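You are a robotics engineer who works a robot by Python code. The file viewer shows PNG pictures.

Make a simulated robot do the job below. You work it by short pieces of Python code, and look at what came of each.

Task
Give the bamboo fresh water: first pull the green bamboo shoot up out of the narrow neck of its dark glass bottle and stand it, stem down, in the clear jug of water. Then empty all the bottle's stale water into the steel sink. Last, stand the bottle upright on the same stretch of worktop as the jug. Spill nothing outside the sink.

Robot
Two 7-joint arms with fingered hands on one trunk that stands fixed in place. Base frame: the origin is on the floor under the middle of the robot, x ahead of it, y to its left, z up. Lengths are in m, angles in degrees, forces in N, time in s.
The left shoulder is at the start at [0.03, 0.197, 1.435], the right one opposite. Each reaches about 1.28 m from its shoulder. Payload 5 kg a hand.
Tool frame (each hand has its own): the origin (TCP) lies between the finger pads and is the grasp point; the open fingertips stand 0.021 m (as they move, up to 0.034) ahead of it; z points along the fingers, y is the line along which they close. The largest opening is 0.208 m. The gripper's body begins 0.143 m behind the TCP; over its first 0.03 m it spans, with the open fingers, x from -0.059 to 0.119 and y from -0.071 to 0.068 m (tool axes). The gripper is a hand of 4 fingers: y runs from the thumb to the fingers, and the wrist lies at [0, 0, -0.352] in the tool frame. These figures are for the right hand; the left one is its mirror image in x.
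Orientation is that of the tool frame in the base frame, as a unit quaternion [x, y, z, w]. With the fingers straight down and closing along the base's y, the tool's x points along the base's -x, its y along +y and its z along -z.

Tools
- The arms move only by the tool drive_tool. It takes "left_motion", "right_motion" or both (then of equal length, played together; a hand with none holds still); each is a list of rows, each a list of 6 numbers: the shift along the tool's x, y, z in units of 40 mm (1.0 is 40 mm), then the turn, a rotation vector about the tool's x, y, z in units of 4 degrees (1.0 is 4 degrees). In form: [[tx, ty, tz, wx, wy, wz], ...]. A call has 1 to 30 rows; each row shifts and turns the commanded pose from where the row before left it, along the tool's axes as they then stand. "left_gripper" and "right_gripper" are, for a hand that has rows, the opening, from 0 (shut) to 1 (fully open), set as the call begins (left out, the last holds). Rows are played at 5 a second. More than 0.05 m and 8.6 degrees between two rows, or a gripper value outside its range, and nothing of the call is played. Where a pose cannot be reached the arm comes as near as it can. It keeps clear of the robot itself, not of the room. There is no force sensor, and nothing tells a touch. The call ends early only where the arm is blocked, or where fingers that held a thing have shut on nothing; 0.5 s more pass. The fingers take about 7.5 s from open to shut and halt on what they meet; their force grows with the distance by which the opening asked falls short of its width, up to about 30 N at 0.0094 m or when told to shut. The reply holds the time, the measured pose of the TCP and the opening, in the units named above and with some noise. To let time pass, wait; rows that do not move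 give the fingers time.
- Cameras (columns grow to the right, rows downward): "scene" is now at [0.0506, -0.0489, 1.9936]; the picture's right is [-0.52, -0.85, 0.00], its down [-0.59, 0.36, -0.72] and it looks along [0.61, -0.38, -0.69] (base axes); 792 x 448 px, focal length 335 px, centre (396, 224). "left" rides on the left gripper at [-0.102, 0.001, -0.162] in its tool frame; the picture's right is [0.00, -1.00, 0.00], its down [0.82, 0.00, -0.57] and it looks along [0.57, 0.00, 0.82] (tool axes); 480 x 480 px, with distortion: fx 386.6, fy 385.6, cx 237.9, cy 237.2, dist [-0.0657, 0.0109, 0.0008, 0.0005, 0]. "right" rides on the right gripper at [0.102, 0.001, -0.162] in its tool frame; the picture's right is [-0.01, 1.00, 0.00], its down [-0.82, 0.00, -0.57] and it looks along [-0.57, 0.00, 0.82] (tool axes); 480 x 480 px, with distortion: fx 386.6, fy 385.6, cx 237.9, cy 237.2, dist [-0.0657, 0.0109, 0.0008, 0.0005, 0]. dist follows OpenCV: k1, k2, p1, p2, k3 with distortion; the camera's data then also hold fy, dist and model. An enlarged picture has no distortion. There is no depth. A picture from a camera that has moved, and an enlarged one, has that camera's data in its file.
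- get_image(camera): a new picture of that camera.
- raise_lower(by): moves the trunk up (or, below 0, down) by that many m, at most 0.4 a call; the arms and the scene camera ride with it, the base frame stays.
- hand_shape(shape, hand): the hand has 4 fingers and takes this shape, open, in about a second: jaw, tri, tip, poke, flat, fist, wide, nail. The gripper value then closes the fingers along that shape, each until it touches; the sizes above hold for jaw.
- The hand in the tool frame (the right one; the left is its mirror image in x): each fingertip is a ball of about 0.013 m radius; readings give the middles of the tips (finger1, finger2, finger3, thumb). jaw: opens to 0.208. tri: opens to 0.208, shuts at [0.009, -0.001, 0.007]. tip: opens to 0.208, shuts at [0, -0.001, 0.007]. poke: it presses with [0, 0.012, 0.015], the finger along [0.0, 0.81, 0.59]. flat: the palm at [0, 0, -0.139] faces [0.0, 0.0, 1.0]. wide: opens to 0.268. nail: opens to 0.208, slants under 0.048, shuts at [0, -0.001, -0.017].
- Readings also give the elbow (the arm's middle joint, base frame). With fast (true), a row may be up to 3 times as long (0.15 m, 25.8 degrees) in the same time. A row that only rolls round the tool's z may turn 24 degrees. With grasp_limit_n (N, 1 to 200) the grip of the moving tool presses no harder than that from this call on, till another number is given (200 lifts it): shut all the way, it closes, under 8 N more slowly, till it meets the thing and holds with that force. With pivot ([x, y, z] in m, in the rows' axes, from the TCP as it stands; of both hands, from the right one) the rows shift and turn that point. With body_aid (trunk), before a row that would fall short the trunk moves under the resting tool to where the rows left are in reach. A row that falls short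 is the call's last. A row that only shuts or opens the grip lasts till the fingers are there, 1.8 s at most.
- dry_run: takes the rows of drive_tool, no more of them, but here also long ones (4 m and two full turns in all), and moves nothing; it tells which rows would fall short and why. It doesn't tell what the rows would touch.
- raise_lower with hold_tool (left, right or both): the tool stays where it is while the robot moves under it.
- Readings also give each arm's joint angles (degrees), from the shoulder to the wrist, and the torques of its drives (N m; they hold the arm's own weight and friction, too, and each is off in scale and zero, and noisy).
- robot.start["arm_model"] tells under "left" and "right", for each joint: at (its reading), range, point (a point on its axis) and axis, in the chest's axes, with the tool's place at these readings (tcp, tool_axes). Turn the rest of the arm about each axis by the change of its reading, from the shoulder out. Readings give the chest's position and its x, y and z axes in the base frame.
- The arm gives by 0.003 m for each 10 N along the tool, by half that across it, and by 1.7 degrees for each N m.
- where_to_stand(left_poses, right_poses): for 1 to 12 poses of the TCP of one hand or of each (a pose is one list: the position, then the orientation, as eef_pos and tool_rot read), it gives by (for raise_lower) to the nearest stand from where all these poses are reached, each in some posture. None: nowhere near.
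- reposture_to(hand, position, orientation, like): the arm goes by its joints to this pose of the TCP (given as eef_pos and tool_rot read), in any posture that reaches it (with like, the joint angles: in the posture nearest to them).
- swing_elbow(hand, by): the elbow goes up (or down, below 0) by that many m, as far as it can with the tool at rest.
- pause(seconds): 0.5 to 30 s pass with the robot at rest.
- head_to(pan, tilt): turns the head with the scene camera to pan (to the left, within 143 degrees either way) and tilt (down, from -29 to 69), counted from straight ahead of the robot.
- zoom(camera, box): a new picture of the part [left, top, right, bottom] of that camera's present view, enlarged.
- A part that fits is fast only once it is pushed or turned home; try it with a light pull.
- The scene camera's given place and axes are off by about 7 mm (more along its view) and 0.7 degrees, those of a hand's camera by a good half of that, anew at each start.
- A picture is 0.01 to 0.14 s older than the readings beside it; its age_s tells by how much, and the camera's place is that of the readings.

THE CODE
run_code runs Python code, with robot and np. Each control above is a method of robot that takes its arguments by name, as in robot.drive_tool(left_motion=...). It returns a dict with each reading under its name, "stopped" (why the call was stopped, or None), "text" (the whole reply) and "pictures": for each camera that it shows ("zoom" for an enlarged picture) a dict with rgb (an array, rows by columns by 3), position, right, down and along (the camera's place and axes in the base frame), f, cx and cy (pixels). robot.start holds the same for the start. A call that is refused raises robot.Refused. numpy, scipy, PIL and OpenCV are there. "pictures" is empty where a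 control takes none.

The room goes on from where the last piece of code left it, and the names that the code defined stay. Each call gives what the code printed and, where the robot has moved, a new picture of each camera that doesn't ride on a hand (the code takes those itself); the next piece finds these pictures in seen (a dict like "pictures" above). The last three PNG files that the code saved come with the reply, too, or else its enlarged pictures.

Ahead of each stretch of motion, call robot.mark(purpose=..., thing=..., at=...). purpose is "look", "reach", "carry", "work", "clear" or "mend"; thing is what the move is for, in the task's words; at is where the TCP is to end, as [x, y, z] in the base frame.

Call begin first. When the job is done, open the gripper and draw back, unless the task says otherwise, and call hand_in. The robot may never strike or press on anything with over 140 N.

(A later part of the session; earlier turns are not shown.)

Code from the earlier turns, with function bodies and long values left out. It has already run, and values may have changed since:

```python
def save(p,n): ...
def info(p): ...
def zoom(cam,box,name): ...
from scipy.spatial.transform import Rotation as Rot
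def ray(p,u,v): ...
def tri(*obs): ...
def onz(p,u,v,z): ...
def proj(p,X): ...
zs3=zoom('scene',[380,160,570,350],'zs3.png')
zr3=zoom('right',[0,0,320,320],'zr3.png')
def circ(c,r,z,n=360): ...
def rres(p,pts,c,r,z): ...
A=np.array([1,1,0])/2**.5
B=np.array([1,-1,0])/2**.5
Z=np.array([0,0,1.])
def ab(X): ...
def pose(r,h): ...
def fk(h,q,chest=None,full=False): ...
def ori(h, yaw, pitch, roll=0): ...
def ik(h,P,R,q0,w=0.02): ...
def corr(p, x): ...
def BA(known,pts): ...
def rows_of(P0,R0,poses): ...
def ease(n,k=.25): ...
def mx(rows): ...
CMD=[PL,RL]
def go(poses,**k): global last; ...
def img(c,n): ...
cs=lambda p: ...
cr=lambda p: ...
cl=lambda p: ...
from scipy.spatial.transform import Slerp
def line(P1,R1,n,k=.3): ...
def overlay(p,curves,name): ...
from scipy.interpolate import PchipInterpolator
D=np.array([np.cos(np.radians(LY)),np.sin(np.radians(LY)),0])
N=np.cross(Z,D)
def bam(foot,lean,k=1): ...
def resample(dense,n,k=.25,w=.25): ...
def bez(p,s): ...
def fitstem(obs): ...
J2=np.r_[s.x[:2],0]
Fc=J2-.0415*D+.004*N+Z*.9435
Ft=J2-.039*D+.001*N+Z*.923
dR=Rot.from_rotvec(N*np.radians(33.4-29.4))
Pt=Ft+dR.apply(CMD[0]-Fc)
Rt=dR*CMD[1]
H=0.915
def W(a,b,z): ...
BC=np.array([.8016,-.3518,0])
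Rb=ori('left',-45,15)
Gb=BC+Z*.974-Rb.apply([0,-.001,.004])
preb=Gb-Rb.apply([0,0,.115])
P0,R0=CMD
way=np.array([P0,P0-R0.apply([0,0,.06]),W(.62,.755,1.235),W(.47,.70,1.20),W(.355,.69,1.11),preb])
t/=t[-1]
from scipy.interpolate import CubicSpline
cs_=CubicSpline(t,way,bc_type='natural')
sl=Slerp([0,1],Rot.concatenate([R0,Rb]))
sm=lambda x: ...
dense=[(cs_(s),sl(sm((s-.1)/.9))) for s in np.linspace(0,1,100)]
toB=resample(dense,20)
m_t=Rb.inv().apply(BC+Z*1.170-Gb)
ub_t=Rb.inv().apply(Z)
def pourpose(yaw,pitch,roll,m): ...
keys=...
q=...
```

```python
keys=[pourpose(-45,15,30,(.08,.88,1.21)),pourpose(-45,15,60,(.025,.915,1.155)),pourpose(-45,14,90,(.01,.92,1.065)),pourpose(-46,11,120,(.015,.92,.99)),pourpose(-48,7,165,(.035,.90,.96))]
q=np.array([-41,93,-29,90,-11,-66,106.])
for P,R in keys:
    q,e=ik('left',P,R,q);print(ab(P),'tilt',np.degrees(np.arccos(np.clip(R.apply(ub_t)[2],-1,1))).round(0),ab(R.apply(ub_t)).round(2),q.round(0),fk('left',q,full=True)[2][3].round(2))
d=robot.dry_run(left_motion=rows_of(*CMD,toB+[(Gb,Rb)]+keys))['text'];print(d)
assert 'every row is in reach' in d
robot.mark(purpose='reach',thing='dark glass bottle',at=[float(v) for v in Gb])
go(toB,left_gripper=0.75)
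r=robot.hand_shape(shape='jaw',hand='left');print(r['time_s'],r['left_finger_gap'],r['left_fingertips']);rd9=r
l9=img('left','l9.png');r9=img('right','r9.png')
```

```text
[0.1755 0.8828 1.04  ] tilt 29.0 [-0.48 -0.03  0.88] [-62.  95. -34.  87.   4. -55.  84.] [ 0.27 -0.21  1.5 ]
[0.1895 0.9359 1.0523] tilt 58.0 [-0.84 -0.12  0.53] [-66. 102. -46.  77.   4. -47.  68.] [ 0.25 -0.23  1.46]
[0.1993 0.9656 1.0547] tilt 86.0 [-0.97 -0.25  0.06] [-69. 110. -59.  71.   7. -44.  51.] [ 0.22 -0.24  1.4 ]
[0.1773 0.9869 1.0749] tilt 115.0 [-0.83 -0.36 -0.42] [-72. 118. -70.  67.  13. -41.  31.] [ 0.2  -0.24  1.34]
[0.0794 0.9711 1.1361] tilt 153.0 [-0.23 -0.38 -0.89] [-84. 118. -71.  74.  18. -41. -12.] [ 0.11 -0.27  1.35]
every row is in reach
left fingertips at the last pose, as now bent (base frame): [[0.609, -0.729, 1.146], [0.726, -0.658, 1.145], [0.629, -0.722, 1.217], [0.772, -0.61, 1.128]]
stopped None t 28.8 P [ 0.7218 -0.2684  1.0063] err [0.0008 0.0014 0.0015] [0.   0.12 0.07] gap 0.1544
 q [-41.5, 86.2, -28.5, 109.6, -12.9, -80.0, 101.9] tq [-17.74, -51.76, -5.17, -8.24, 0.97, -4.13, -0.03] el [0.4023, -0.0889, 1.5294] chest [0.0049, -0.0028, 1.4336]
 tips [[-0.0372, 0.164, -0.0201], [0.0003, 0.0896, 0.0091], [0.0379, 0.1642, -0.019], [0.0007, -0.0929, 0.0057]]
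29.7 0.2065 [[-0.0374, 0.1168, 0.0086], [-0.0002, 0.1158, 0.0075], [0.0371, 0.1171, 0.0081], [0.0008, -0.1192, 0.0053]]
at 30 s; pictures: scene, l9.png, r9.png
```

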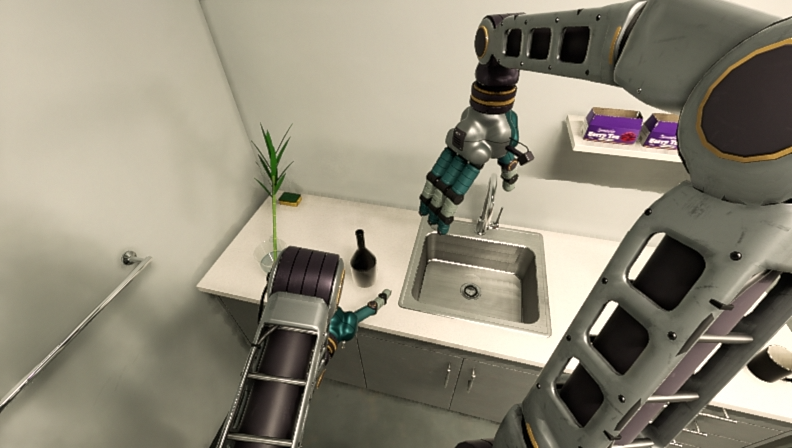

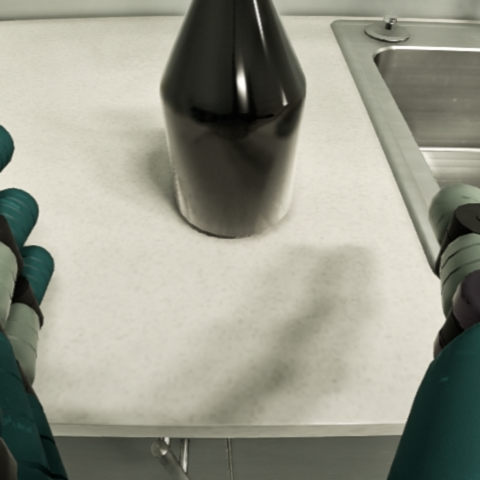

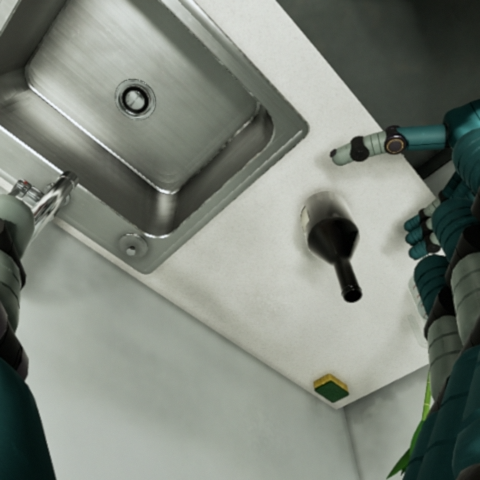

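```python
zl9=zoom('left',[110,0,360,250],'zl9.png')
overlay(cl(zl9),[circ(BC,.049,1.017,40),circ(BC,.049,H,40)],'o1.png')
print('edge',ab(onz(cl(l9),240,425,H)),'sink left',ab(onz(cl(l9),405,125,H)),'sink back',ab(onz(cl(l9),440,50,H)),'wall',ab(onz(cl(l9),150,16,H)))
```

```text
edge [0.3136 0.6283 0.915 ] sink left [0.1362 0.9243 0.915 ] sink back [0.0283 1.1155 0.915 ] wall [0.4537 1.2263 0.915 ]
at 30 s; pictures: zl9.png, o1.png
```

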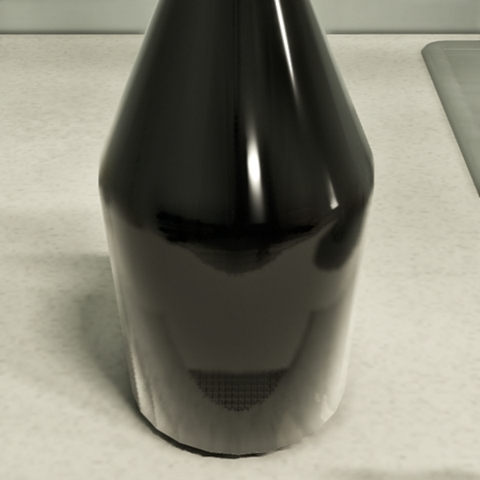

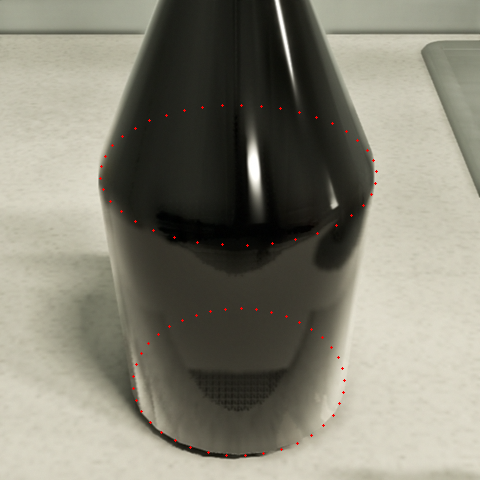

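```python
Gb=Gb-np.array([.0005,.001,.001])
robot.mark(purpose='reach',thing='dark glass bottle',at=[float(v) for v in Gb])
go(line(Gb,Rb,10),left_gripper=0.56,grasp_limit_n=200)
go([(Gb,Rb)],left_gripper=0.0);rd10=last
l10=img('left','l10.png');zr10=zoom('right',[270,150,430,310],'zr10.png');zs17=zoom('scene',[310,215,420,315],'zs17.png')
```

```text
stopped None t 32.2 P [ 0.7993 -0.349   0.9756] err [0.0002 0.0004 0.0016] [ 0.04  0.03 -0.05] gap 0.1162
 q [-40.2, 91.4, -26.7, 90.9, -11.9, -66.6, 103.4] tq [-18.96, -58.58, -5.04, -12.38, 1.07, -4.11, 0.02] el [0.406, -0.0971, 1.4868] chest [0.0051, -0.003, 1.4333]
 tips [[-0.0371, 0.0709, 0.0089], [0.0001, 0.0705, 0.0077], [0.0374, 0.0706, 0.0077], [-0.0003, -0.0746, 0.006]]
stopped None t 34.1 P [ 0.8016 -0.3485  0.9752] err [0.0025 0.0009 0.0012] [0.15 0.06 0.05] gap 0.0908
 q [-40.3, 91.4, -26.6, 90.8, -11.6, -66.3, 103.3] tq [-17.17, -57.57, -5.52, -11.96, 0.99, -4.05, 0.11] el [0.406, -0.0971, 1.4868] chest [0.0052, -0.0033, 1.4333]
 tips [[-0.037, 0.0571, 0.0083], [0.0, 0.0598, 0.0078], [0.037, 0.0597, 0.0095], [0.0001, -0.0609, 0.0052]]
at 34 s; pictures: scene, l10.png, zr10.png, zs17.png
```

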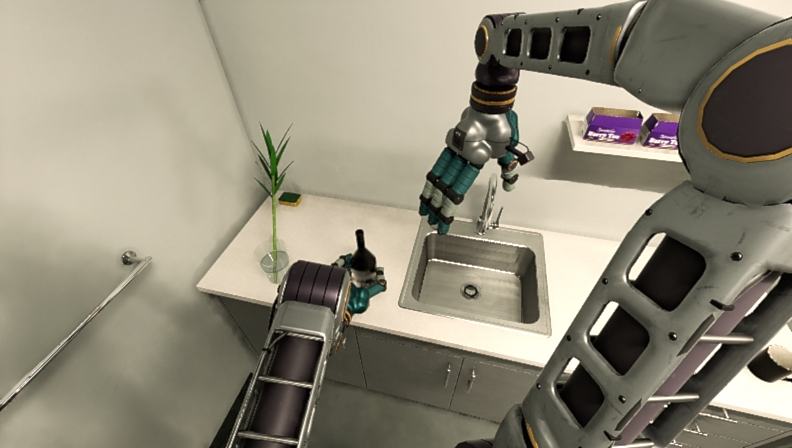

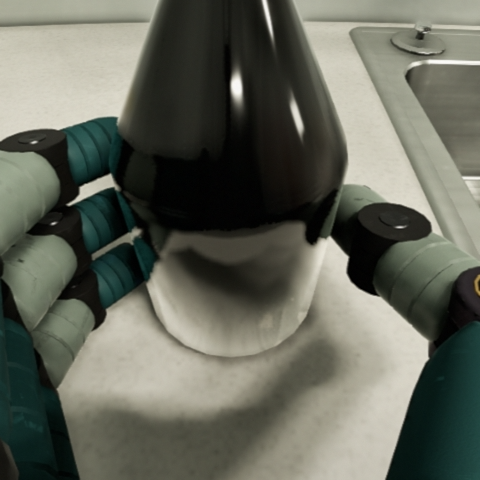

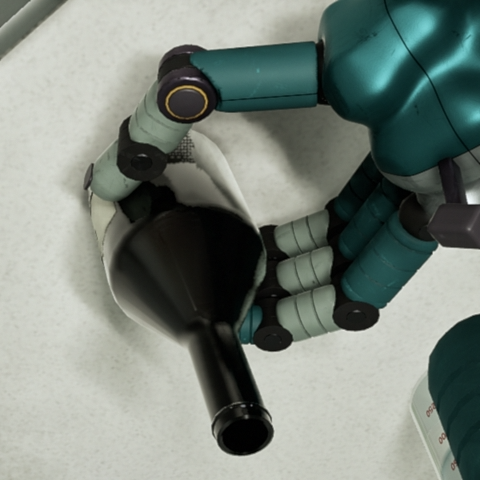

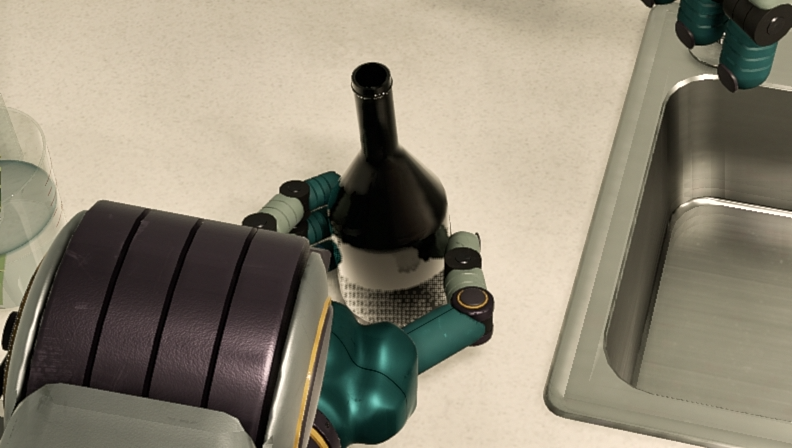

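```python
K=[(Gb,-45,15,0),(Gb+Z*.025-A*.003,-45,15,0),(W(.275,.83,1.03),-45,15,3),(W(.21,.865,1.04),-45,15,14)]
for k in [(-44,15,30,(.075,.885,1.215)),(-43,15,60,(.015,.915,1.155)),(-42,14,90,(.0,.92,1.065)),(-42,11,120,(.01,.92,.99)),(-44,6,165,(.04,.90,.96))]:
    K.append((pourpose(*k)[0],)+k[:3])
KV=np.array([np.r_[k[0],k[1:]] for k in K]);tk=np.r_[0,np.cumsum(np.hypot(np.linalg.norm(np.diff(KV[:,:3],axis=0),axis=1),.2*np.radians(np.diff(KV[:,5]))))]
PI=PchipInterpolator(tk,KV)
def pp(t): v=PI(t);return v[:3],ori('left',*v[3:])
tt=np.linspace(0,tk[-1],2000)
def t_of(roll): return float(np.interp(roll,PI(tt)[:,5],tt))
def seg(t0,t1,n,k=.25): return resample([pp(t) for t in np.linspace(t0,t1,100)],n,k,w=.2)
s1=seg(0,t_of(48),18);print(mx(rows_of(*CMD,s1)))
d=robot.dry_run(left_motion=rows_of(*CMD,s1+seg(t_of(48),tk[-1],12)))['text'];print(d)
assert 'every row is in reach' in d
robot.mark(purpose='carry',thing='dark glass bottle',at=[float(v) for v in s1[-1][0]])
go(s1)
l11=img('left','l11.png');r11=img('right','r11.png');zs18=zoom('scene',[350,200,550,330],'zs18.png')
P,R=pose(last,'left');m=P+R.apply(m_t);print(ab(m),proj(cr(r11),m),proj(cs(zs18),m))
```

```text
(np.float64(0.020266224773168143), np.float64(5.531987605715071))
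every row is in reach
left fingertips at the last pose, as now bent (base frame): [[0.706, -0.669, 1.117], [0.713, -0.667, 1.153], [0.723, -0.664, 1.189], [0.79, -0.579, 1.123]]
stopped None t 38.0 P [ 0.7699 -0.5232  1.051 ] err [0.0022 0.0003 0.001 ] [ 0.2  -0.16 -0.07] gap 0.0908
 q [-65.4, 96.6, -38.4, 83.5, 7.1, -50.1, 69.5] tq [-17.22, -69.81, -17.92, -17.44, 2.91, -6.55, 0.16] el [0.2504, -0.224, 1.4924] chest [0.0049, -0.0056, 1.4331]
 tips [[-0.0372, 0.0559, 0.008], [0.0, 0.0597, 0.0093], [0.0371, 0.0591, 0.0094], [-0.0001, -0.0613, 0.0055]]
[0.0322 0.9058 1.1841] [[171.6667 225.9681]] [[386.5663  85.3267]]
at 38 s; pictures: scene, l11.png, r11.png, zs18.png
```

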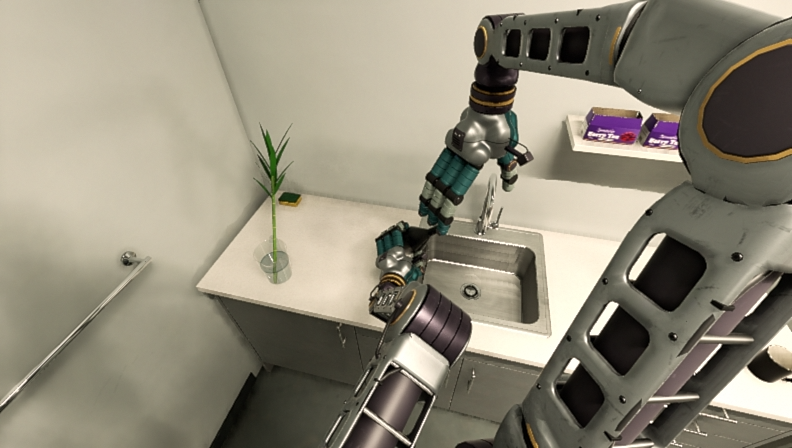

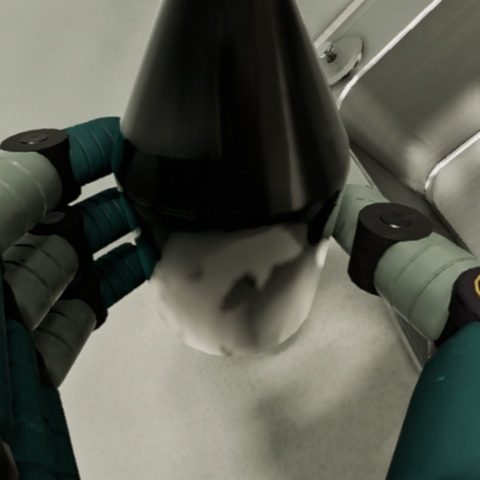

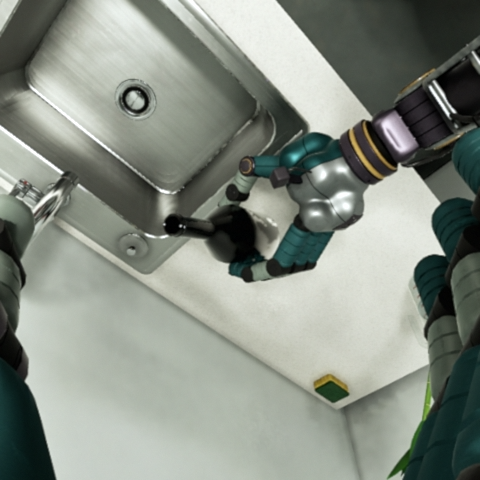

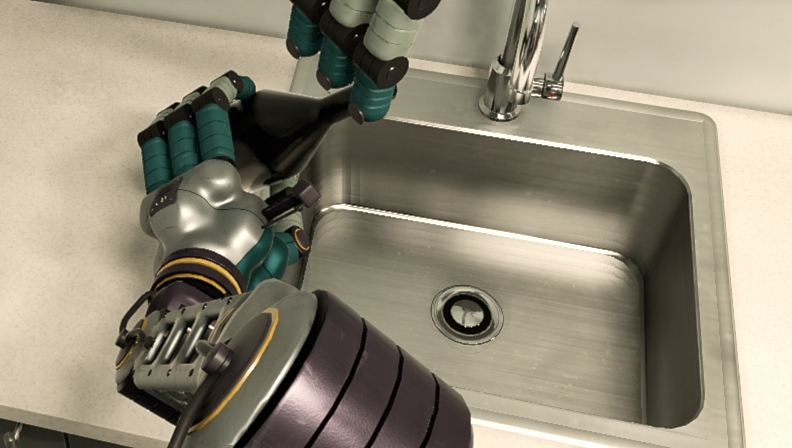

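```python
robot.mark(purpose='work',thing="bottle's stale water",at=[float(v) for v in pp(tk[-1])[0]])
go(seg(t_of(48),t_of(100),18,.15))
r12=img('right','r12.png');zs19=zoom('scene',[350,200,550,330],'zs19.png');zr12=zoom('right',[80,60,300,280],'zr12.png')
P,R=pose(last,'left');m=P+R.apply(m_t);print(ab(m),proj(cr(r12),m),proj(cs(zs19),m))
```

```text
stopped None t 42.1 P [ 0.8129 -0.5464  1.06  ] err [-0.      0.0003  0.0014] [-0.23  0.29  0.29] gap 0.0907
 q [-68.9, 105.0, -50.5, 74.1, 11.5, -43.4, 29.8] tq [-18.3, -71.2, -23.75, -14.86, 3.55, -5.31, 0.35] el [0.2232, -0.2402, 1.4319] chest [0.0049, -0.0053, 1.4318]
 tips [[-0.0374, 0.0547, 0.0086], [0.0008, 0.0581, 0.0088], [0.0371, 0.0591, 0.0094], [0.0003, -0.0611, 0.0066]]
[-0.0007  0.9187  1.039 ] [[163.2105 169.7971]] [[406.177  177.3975]]
at 44 s; pictures: scene, r12.png, zs19.png, zr12.png
```

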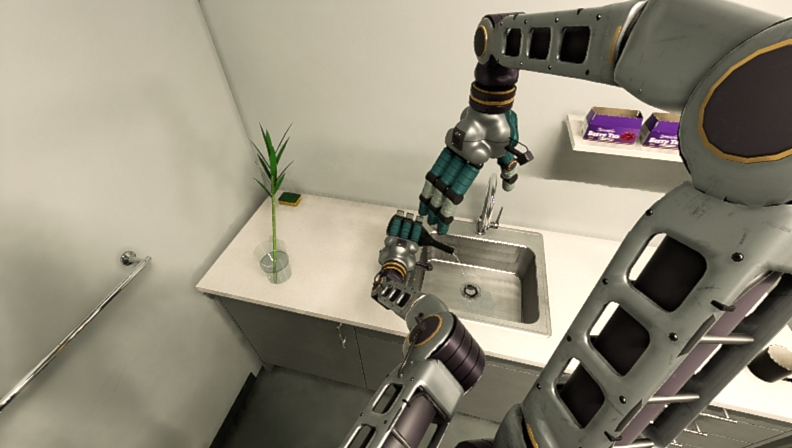

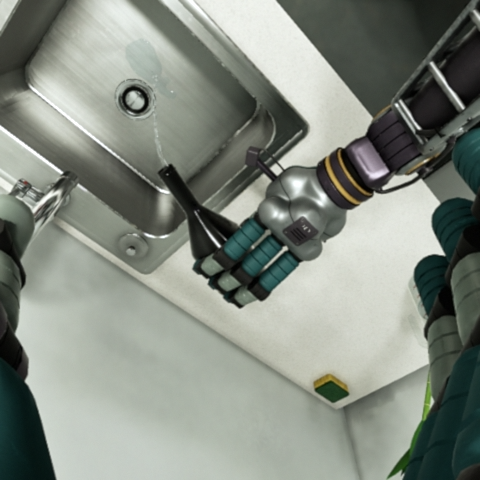

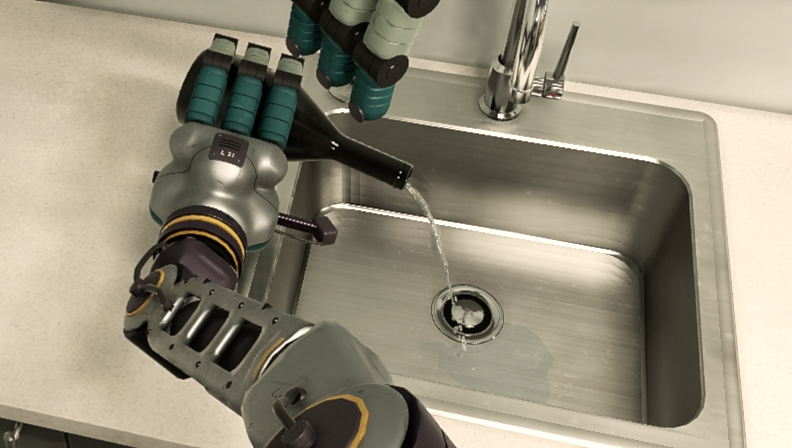

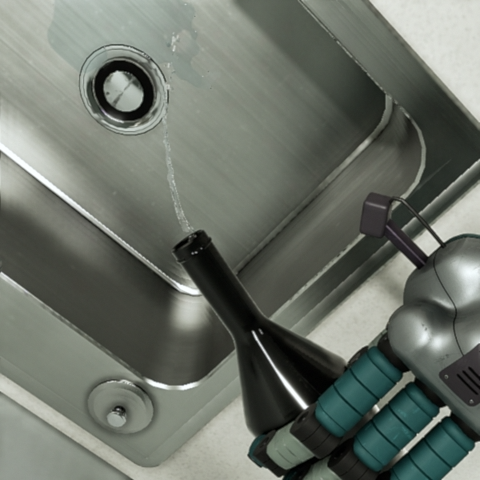

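```python
go(seg(t_of(100),tk[-1],24,.15))
zs20=zoom('scene',[350,200,550,330],'zs20.png');zr13=zoom('right',[40,50,300,310],'zr13.png');l13=img('left','l13.png')
P,R=pose(last,'left');m=P+R.apply(m_t);print(ab(m),np.degrees(np.arccos(R.apply(ub_t)[2])),proj(cr(zr13),m),proj(cs(zs20),m))
```

```text
stopped None t 53.5 P [ 0.7459 -0.6199  1.1379] err [ 0.0007 -0.0008  0.0007] [-0.27  0.11  0.05] gap 0.0907
 q [-70.9, 97.0, -38.6, 76.8, 17.7, -49.1, -52.5] tq [-15.66, -70.04, -17.59, -17.98, 2.19, -5.83, 0.36] el [0.2081, -0.2453, 1.495] chest [0.0054, -0.0053, 1.4342]
 tips [[-0.0374, 0.0547, 0.0086], [0.0008, 0.0581, 0.0088], [0.0371, 0.0591, 0.0094], [0.0003, -0.0611, 0.0066]]
[0.039  0.9014 0.9608] 154.20115326561236 [[286.6048 207.2899]] [[360.9869 228.888 ]]
at 54 s; pictures: scene, zs20.png, zr13.png, l13.png
```

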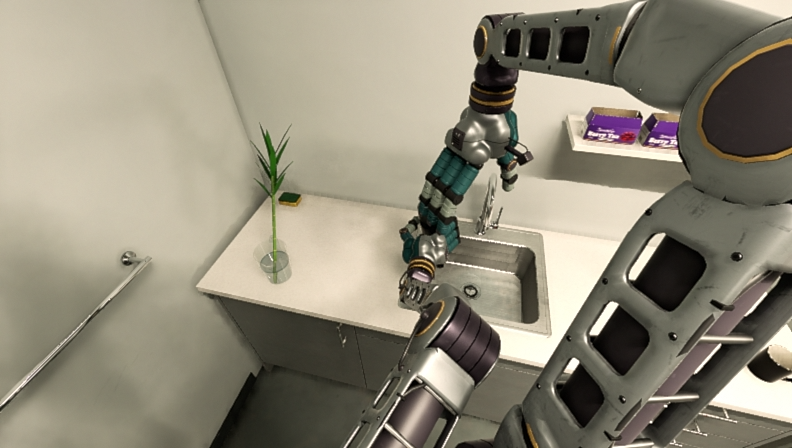

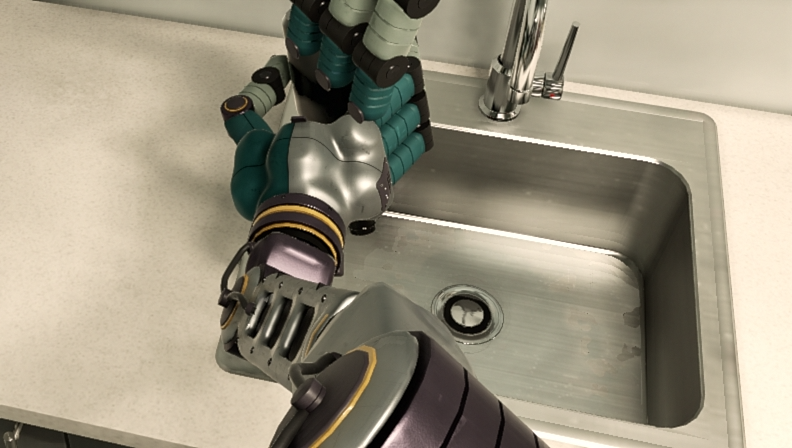

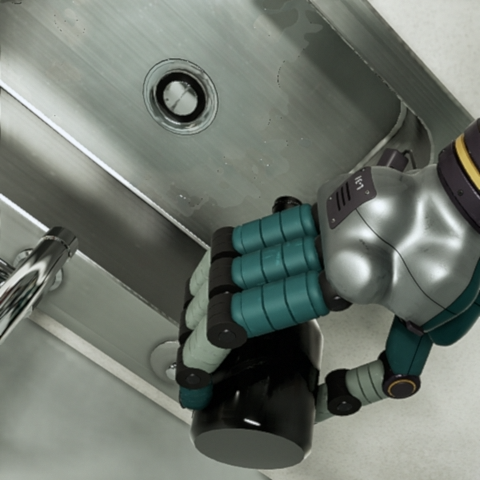

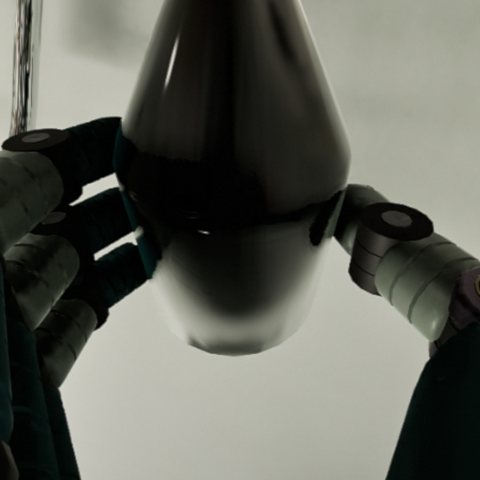

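```python
za=zoom('scene',[420,245,490,305],'za.png')
r=robot.pause(seconds=2.5);print(r['time_s'],r['left_joint torques'])
zb=zoom('scene',[420,245,490,305],'zb.png');zc=zoom('right',[140,90,250,200],'zc.png')
```

```text
56.0 [-15.71, -69.67, -17.66, -17.89, 2.1, -6.01, 0.38]
at 56 s; pictures: scene, za.png, zb.png, zc.png
```

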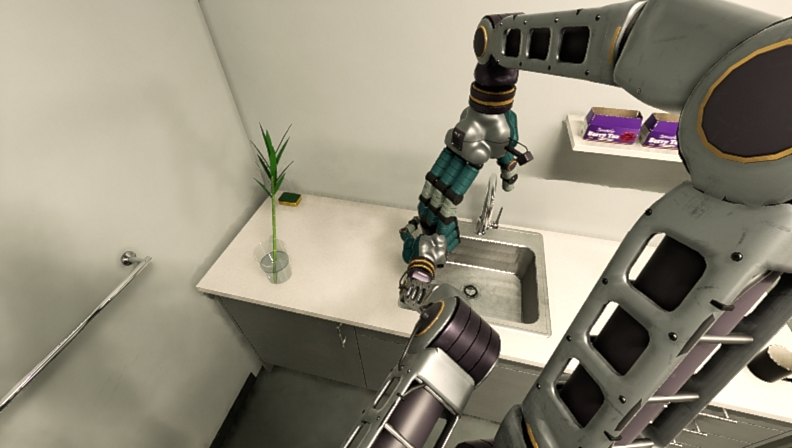

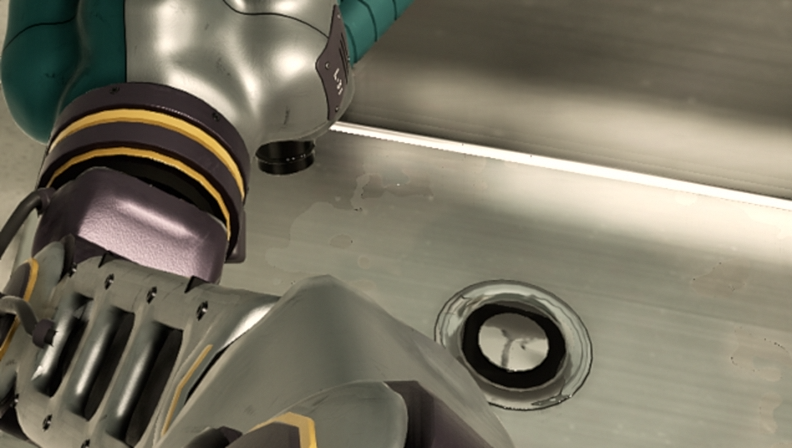

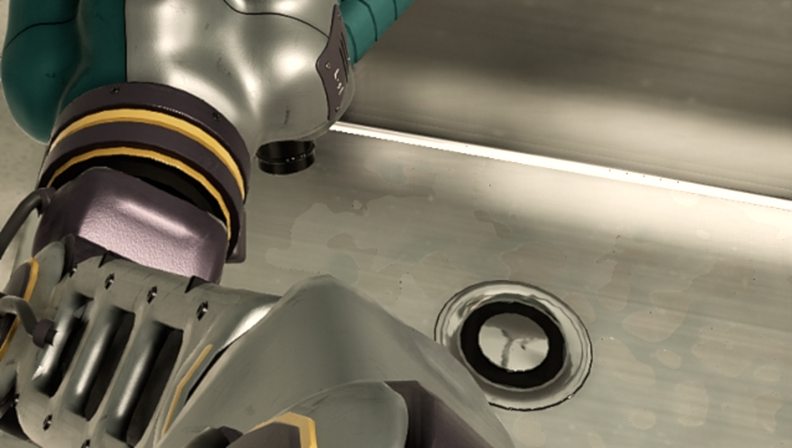

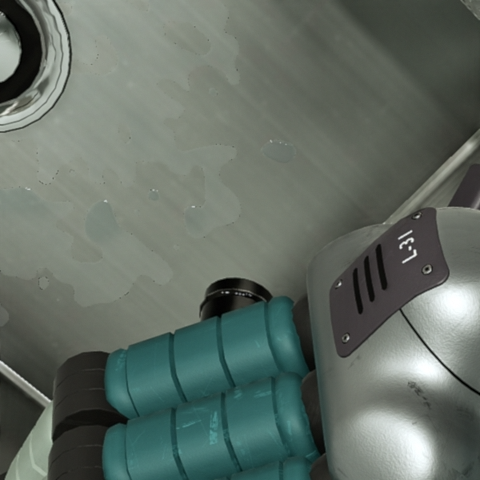

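```python
back=resample([pp(t) for t in np.linspace(tk[-1],tk[1]*.6,200)],30,.15,w=.22);print(mx(rows_of(*CMD,back)))
assert mx(rows_of(*CMD,back))[1]<8.5
d=robot.dry_run(left_motion=rows_of(*CMD,back))['text'];assert 'every row is in reach' in d,d
robot.mark(purpose='carry',thing='dark glass bottle',at=[float(v) for v in Gb])
go(back)
l14=img('left','l14.png');zr14=zoom('right',[270,150,430,310],'zr14.png');zs21=zoom('scene',[310,215,420,315],'zs21.png')
P,R=pose(last,'left');m=P+R.apply(m_t);print(m,proj(cr(zr14),m),proj(cs(zs21),m))
```

```text
(np.float64(0.027216088726651582), np.float64(7.679126383609027))
stopped None t 62.3 P [ 0.8    -0.3507  0.9927] err [ 0.0019 -0.0005  0.0024] [-0.24 -0.11 -0.37] gap 0.0907
 q [-1.9, 86.6, 17.6, 92.3, -27.2, -51.4, 57.1] tq [-22.63, -58.77, 22.01, -8.54, -3.05, -5.3, 0.04] el [0.5074, 0.163, 1.4332] chest [0.0051, -0.0025, 1.433]
 tips [[-0.0374, 0.0547, 0.0086], [0.0008, 0.0581, 0.0088], [0.0371, 0.0591, 0.0094], [0.0003, -0.0611, 0.0066]]
[ 0.8016 -0.3533  1.1877] [[248.8236 455.0093]] [[373.365  61.196]]
at 62 s; pictures: scene, l14.png, zr14.png, zs21.png
```

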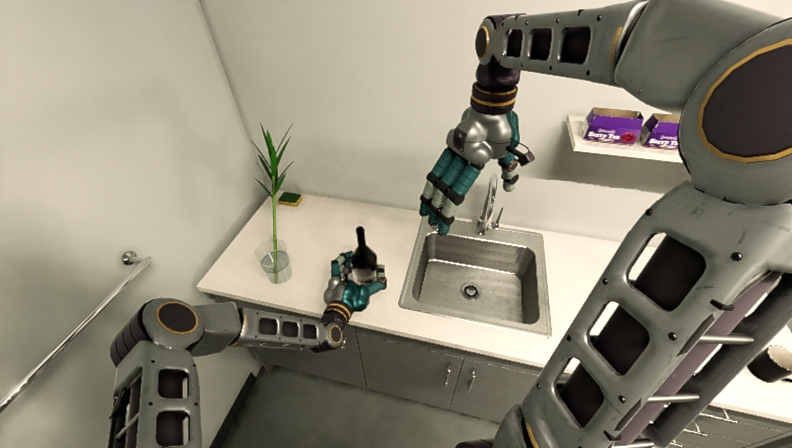

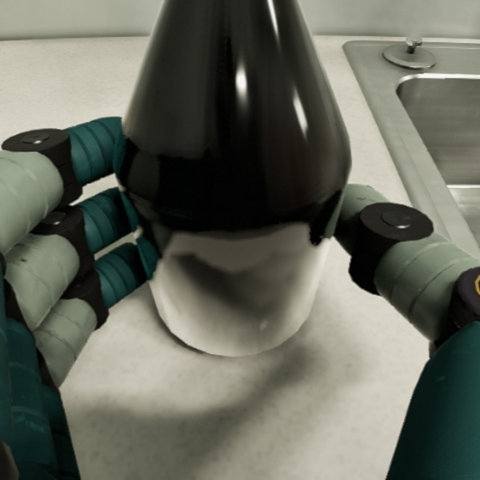

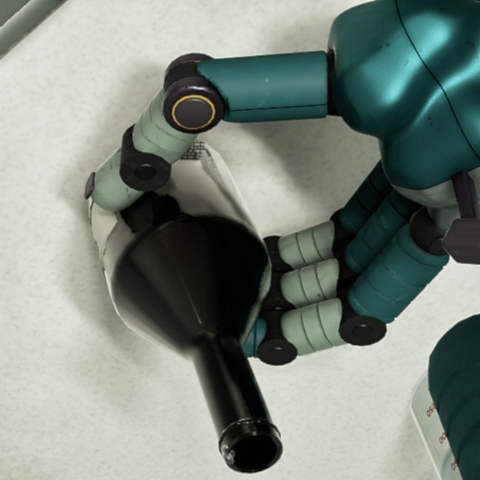

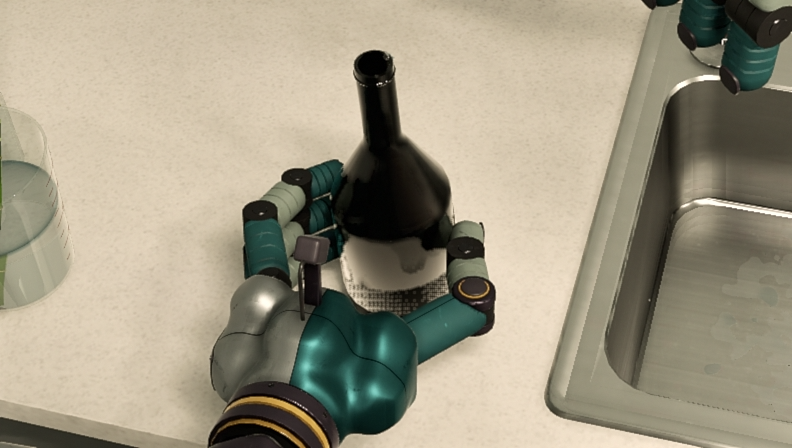

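```python
go(line(CMD[0]-Z*.018,Rb,5))
end=CMD[0]-Rb.apply([0,0,.17])+Z*.05
robot.mark(purpose='clear',thing='dark glass bottle',at=[float(v) for v in end])
go([tuple(CMD)],left_gripper=0.63)
l15=img('left','l15.png');zr15=zoom('right',[270,150,430,310],'zr15.png')
```

```text
stopped None t 63.5 P [ 0.8002 -0.3525  0.9737] err [ 0.0021 -0.0023  0.0014] [-0.04 -0.11 -0.2 ] gap 0.0906
 q [-1.7, 88.4, 17.3, 90.6, -28.0, -51.4, 57.3] tq [-20.71, -56.03, 19.99, -7.68, -2.56, -4.63, 0.04] el [0.5081, 0.1594, 1.4154] chest [0.005, -0.0025, 1.433]
 tips [[-0.0374, 0.0547, 0.0086], [0.0008, 0.0581, 0.0088], [0.0371, 0.0591, 0.0094], [0.0003, -0.0611, 0.0066]]
stopped None t 64.9 P [ 0.8003 -0.352   0.9733] err [ 0.0022 -0.0018  0.001 ] [-0.04 -0.11 -0.2 ] gap 0.1292
 q [-2.1, 88.3, 16.8, 90.4, -27.9, -51.6, 57.9] tq [-20.11, -53.14, 17.71, -7.28, -2.23, -3.5, 0.07] el [0.5099, 0.1589, 1.4215] chest [0.0058, -0.0037, 1.4352]
 tips [[-0.0372, 0.0778, 0.009], [0.0002, 0.0782, 0.0085], [0.0375, 0.0784, 0.0097], [0.0004, -0.081, 0.0058]]
at 65 s; pictures: scene, l15.png, zr15.png
```

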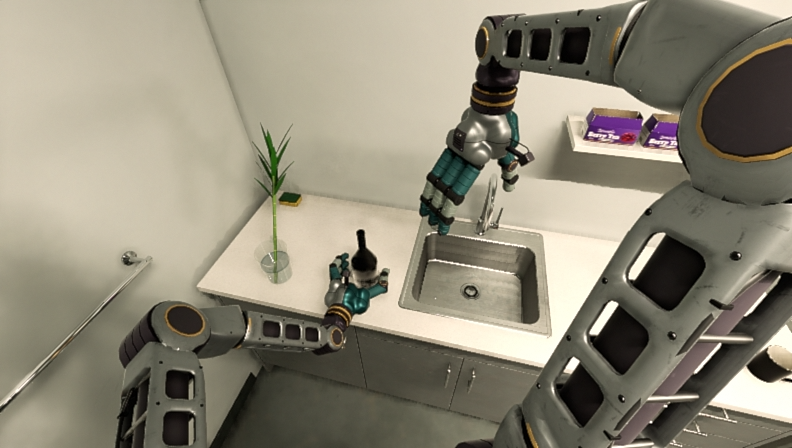

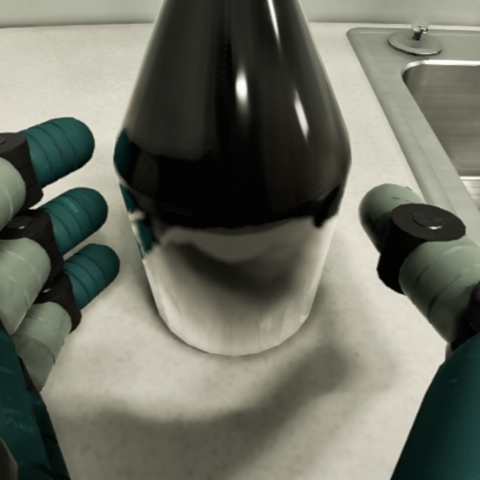

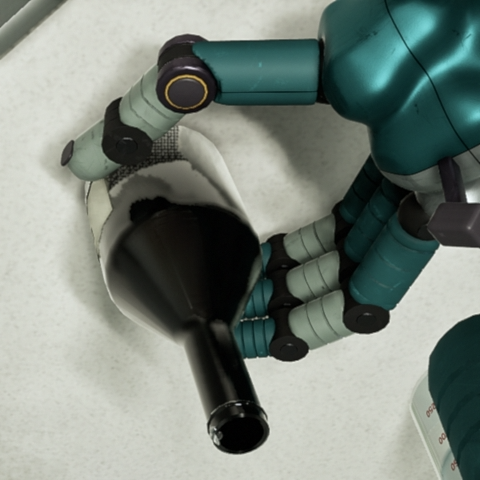

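```python
end=CMD[0]-Rb.apply([0,0,.20])+Z*.05
ps=line(end,Rb,12);d=robot.dry_run(left_motion=rows_of(*CMD,ps))['text'];assert 'every row is in reach' in d,d
robot.mark(purpose='clear',thing='dark glass bottle',at=[float(v) for v in end])
go(ps,left_gripper=1.0)
f1=zoom('scene',[200,110,460,320],'f1.png');f2=zoom('scene',[340,205,570,345],'f2.png');f3=img('right','f3.png')
```

```text
stopped None t 68.2 P [ 0.6619 -0.2138  1.0743] err [ 0.0004 -0.0002  0.0003] [-0.04 -0.11 -0.2 ] gap 0.208
 q [6.4, 71.1, 14.7, 125.3, -29.0, -66.7, 51.5] tq [-17.55, -44.01, 16.1, -2.08, -2.89, -3.38, 0.06] el [0.4928, 0.2757, 1.53] chest [0.006, -0.0016, 1.4348]
 tips [[-0.0376, 0.1167, 0.0091], [-0.0004, 0.1161, 0.0082], [0.0377, 0.1166, 0.008], [0.0004, -0.1195, 0.0063]]
at 68 s; pictures: scene, f1.png, f2.png, f3.png
```

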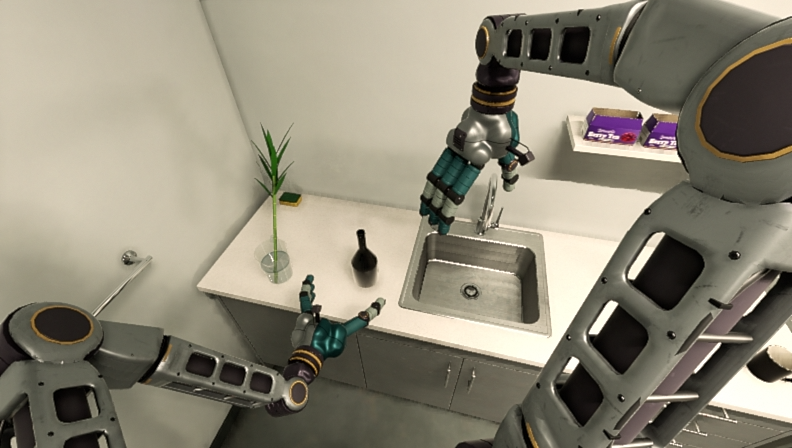

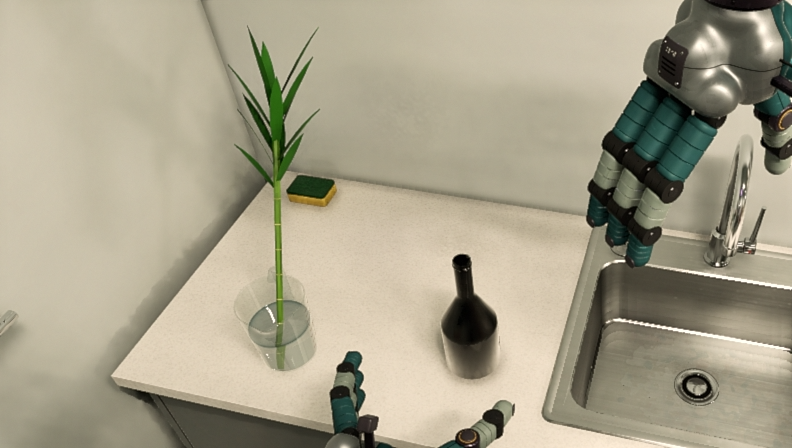

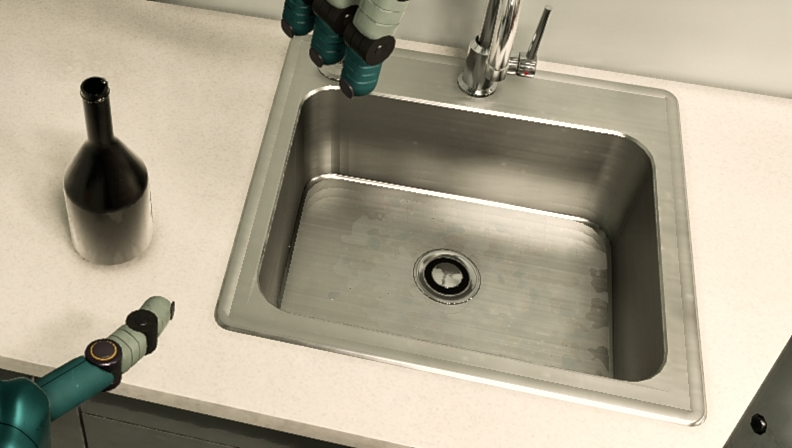

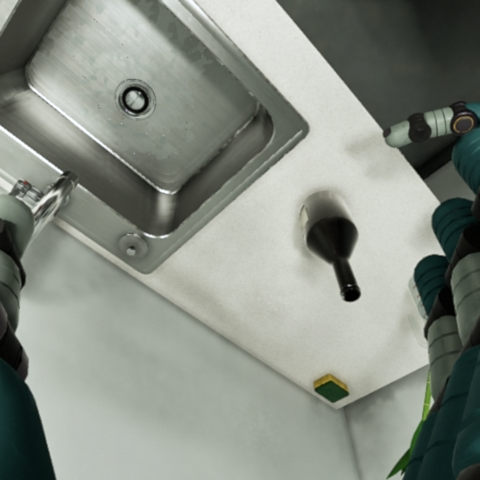

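Request:
hand_in()

```text
Handed in.
```

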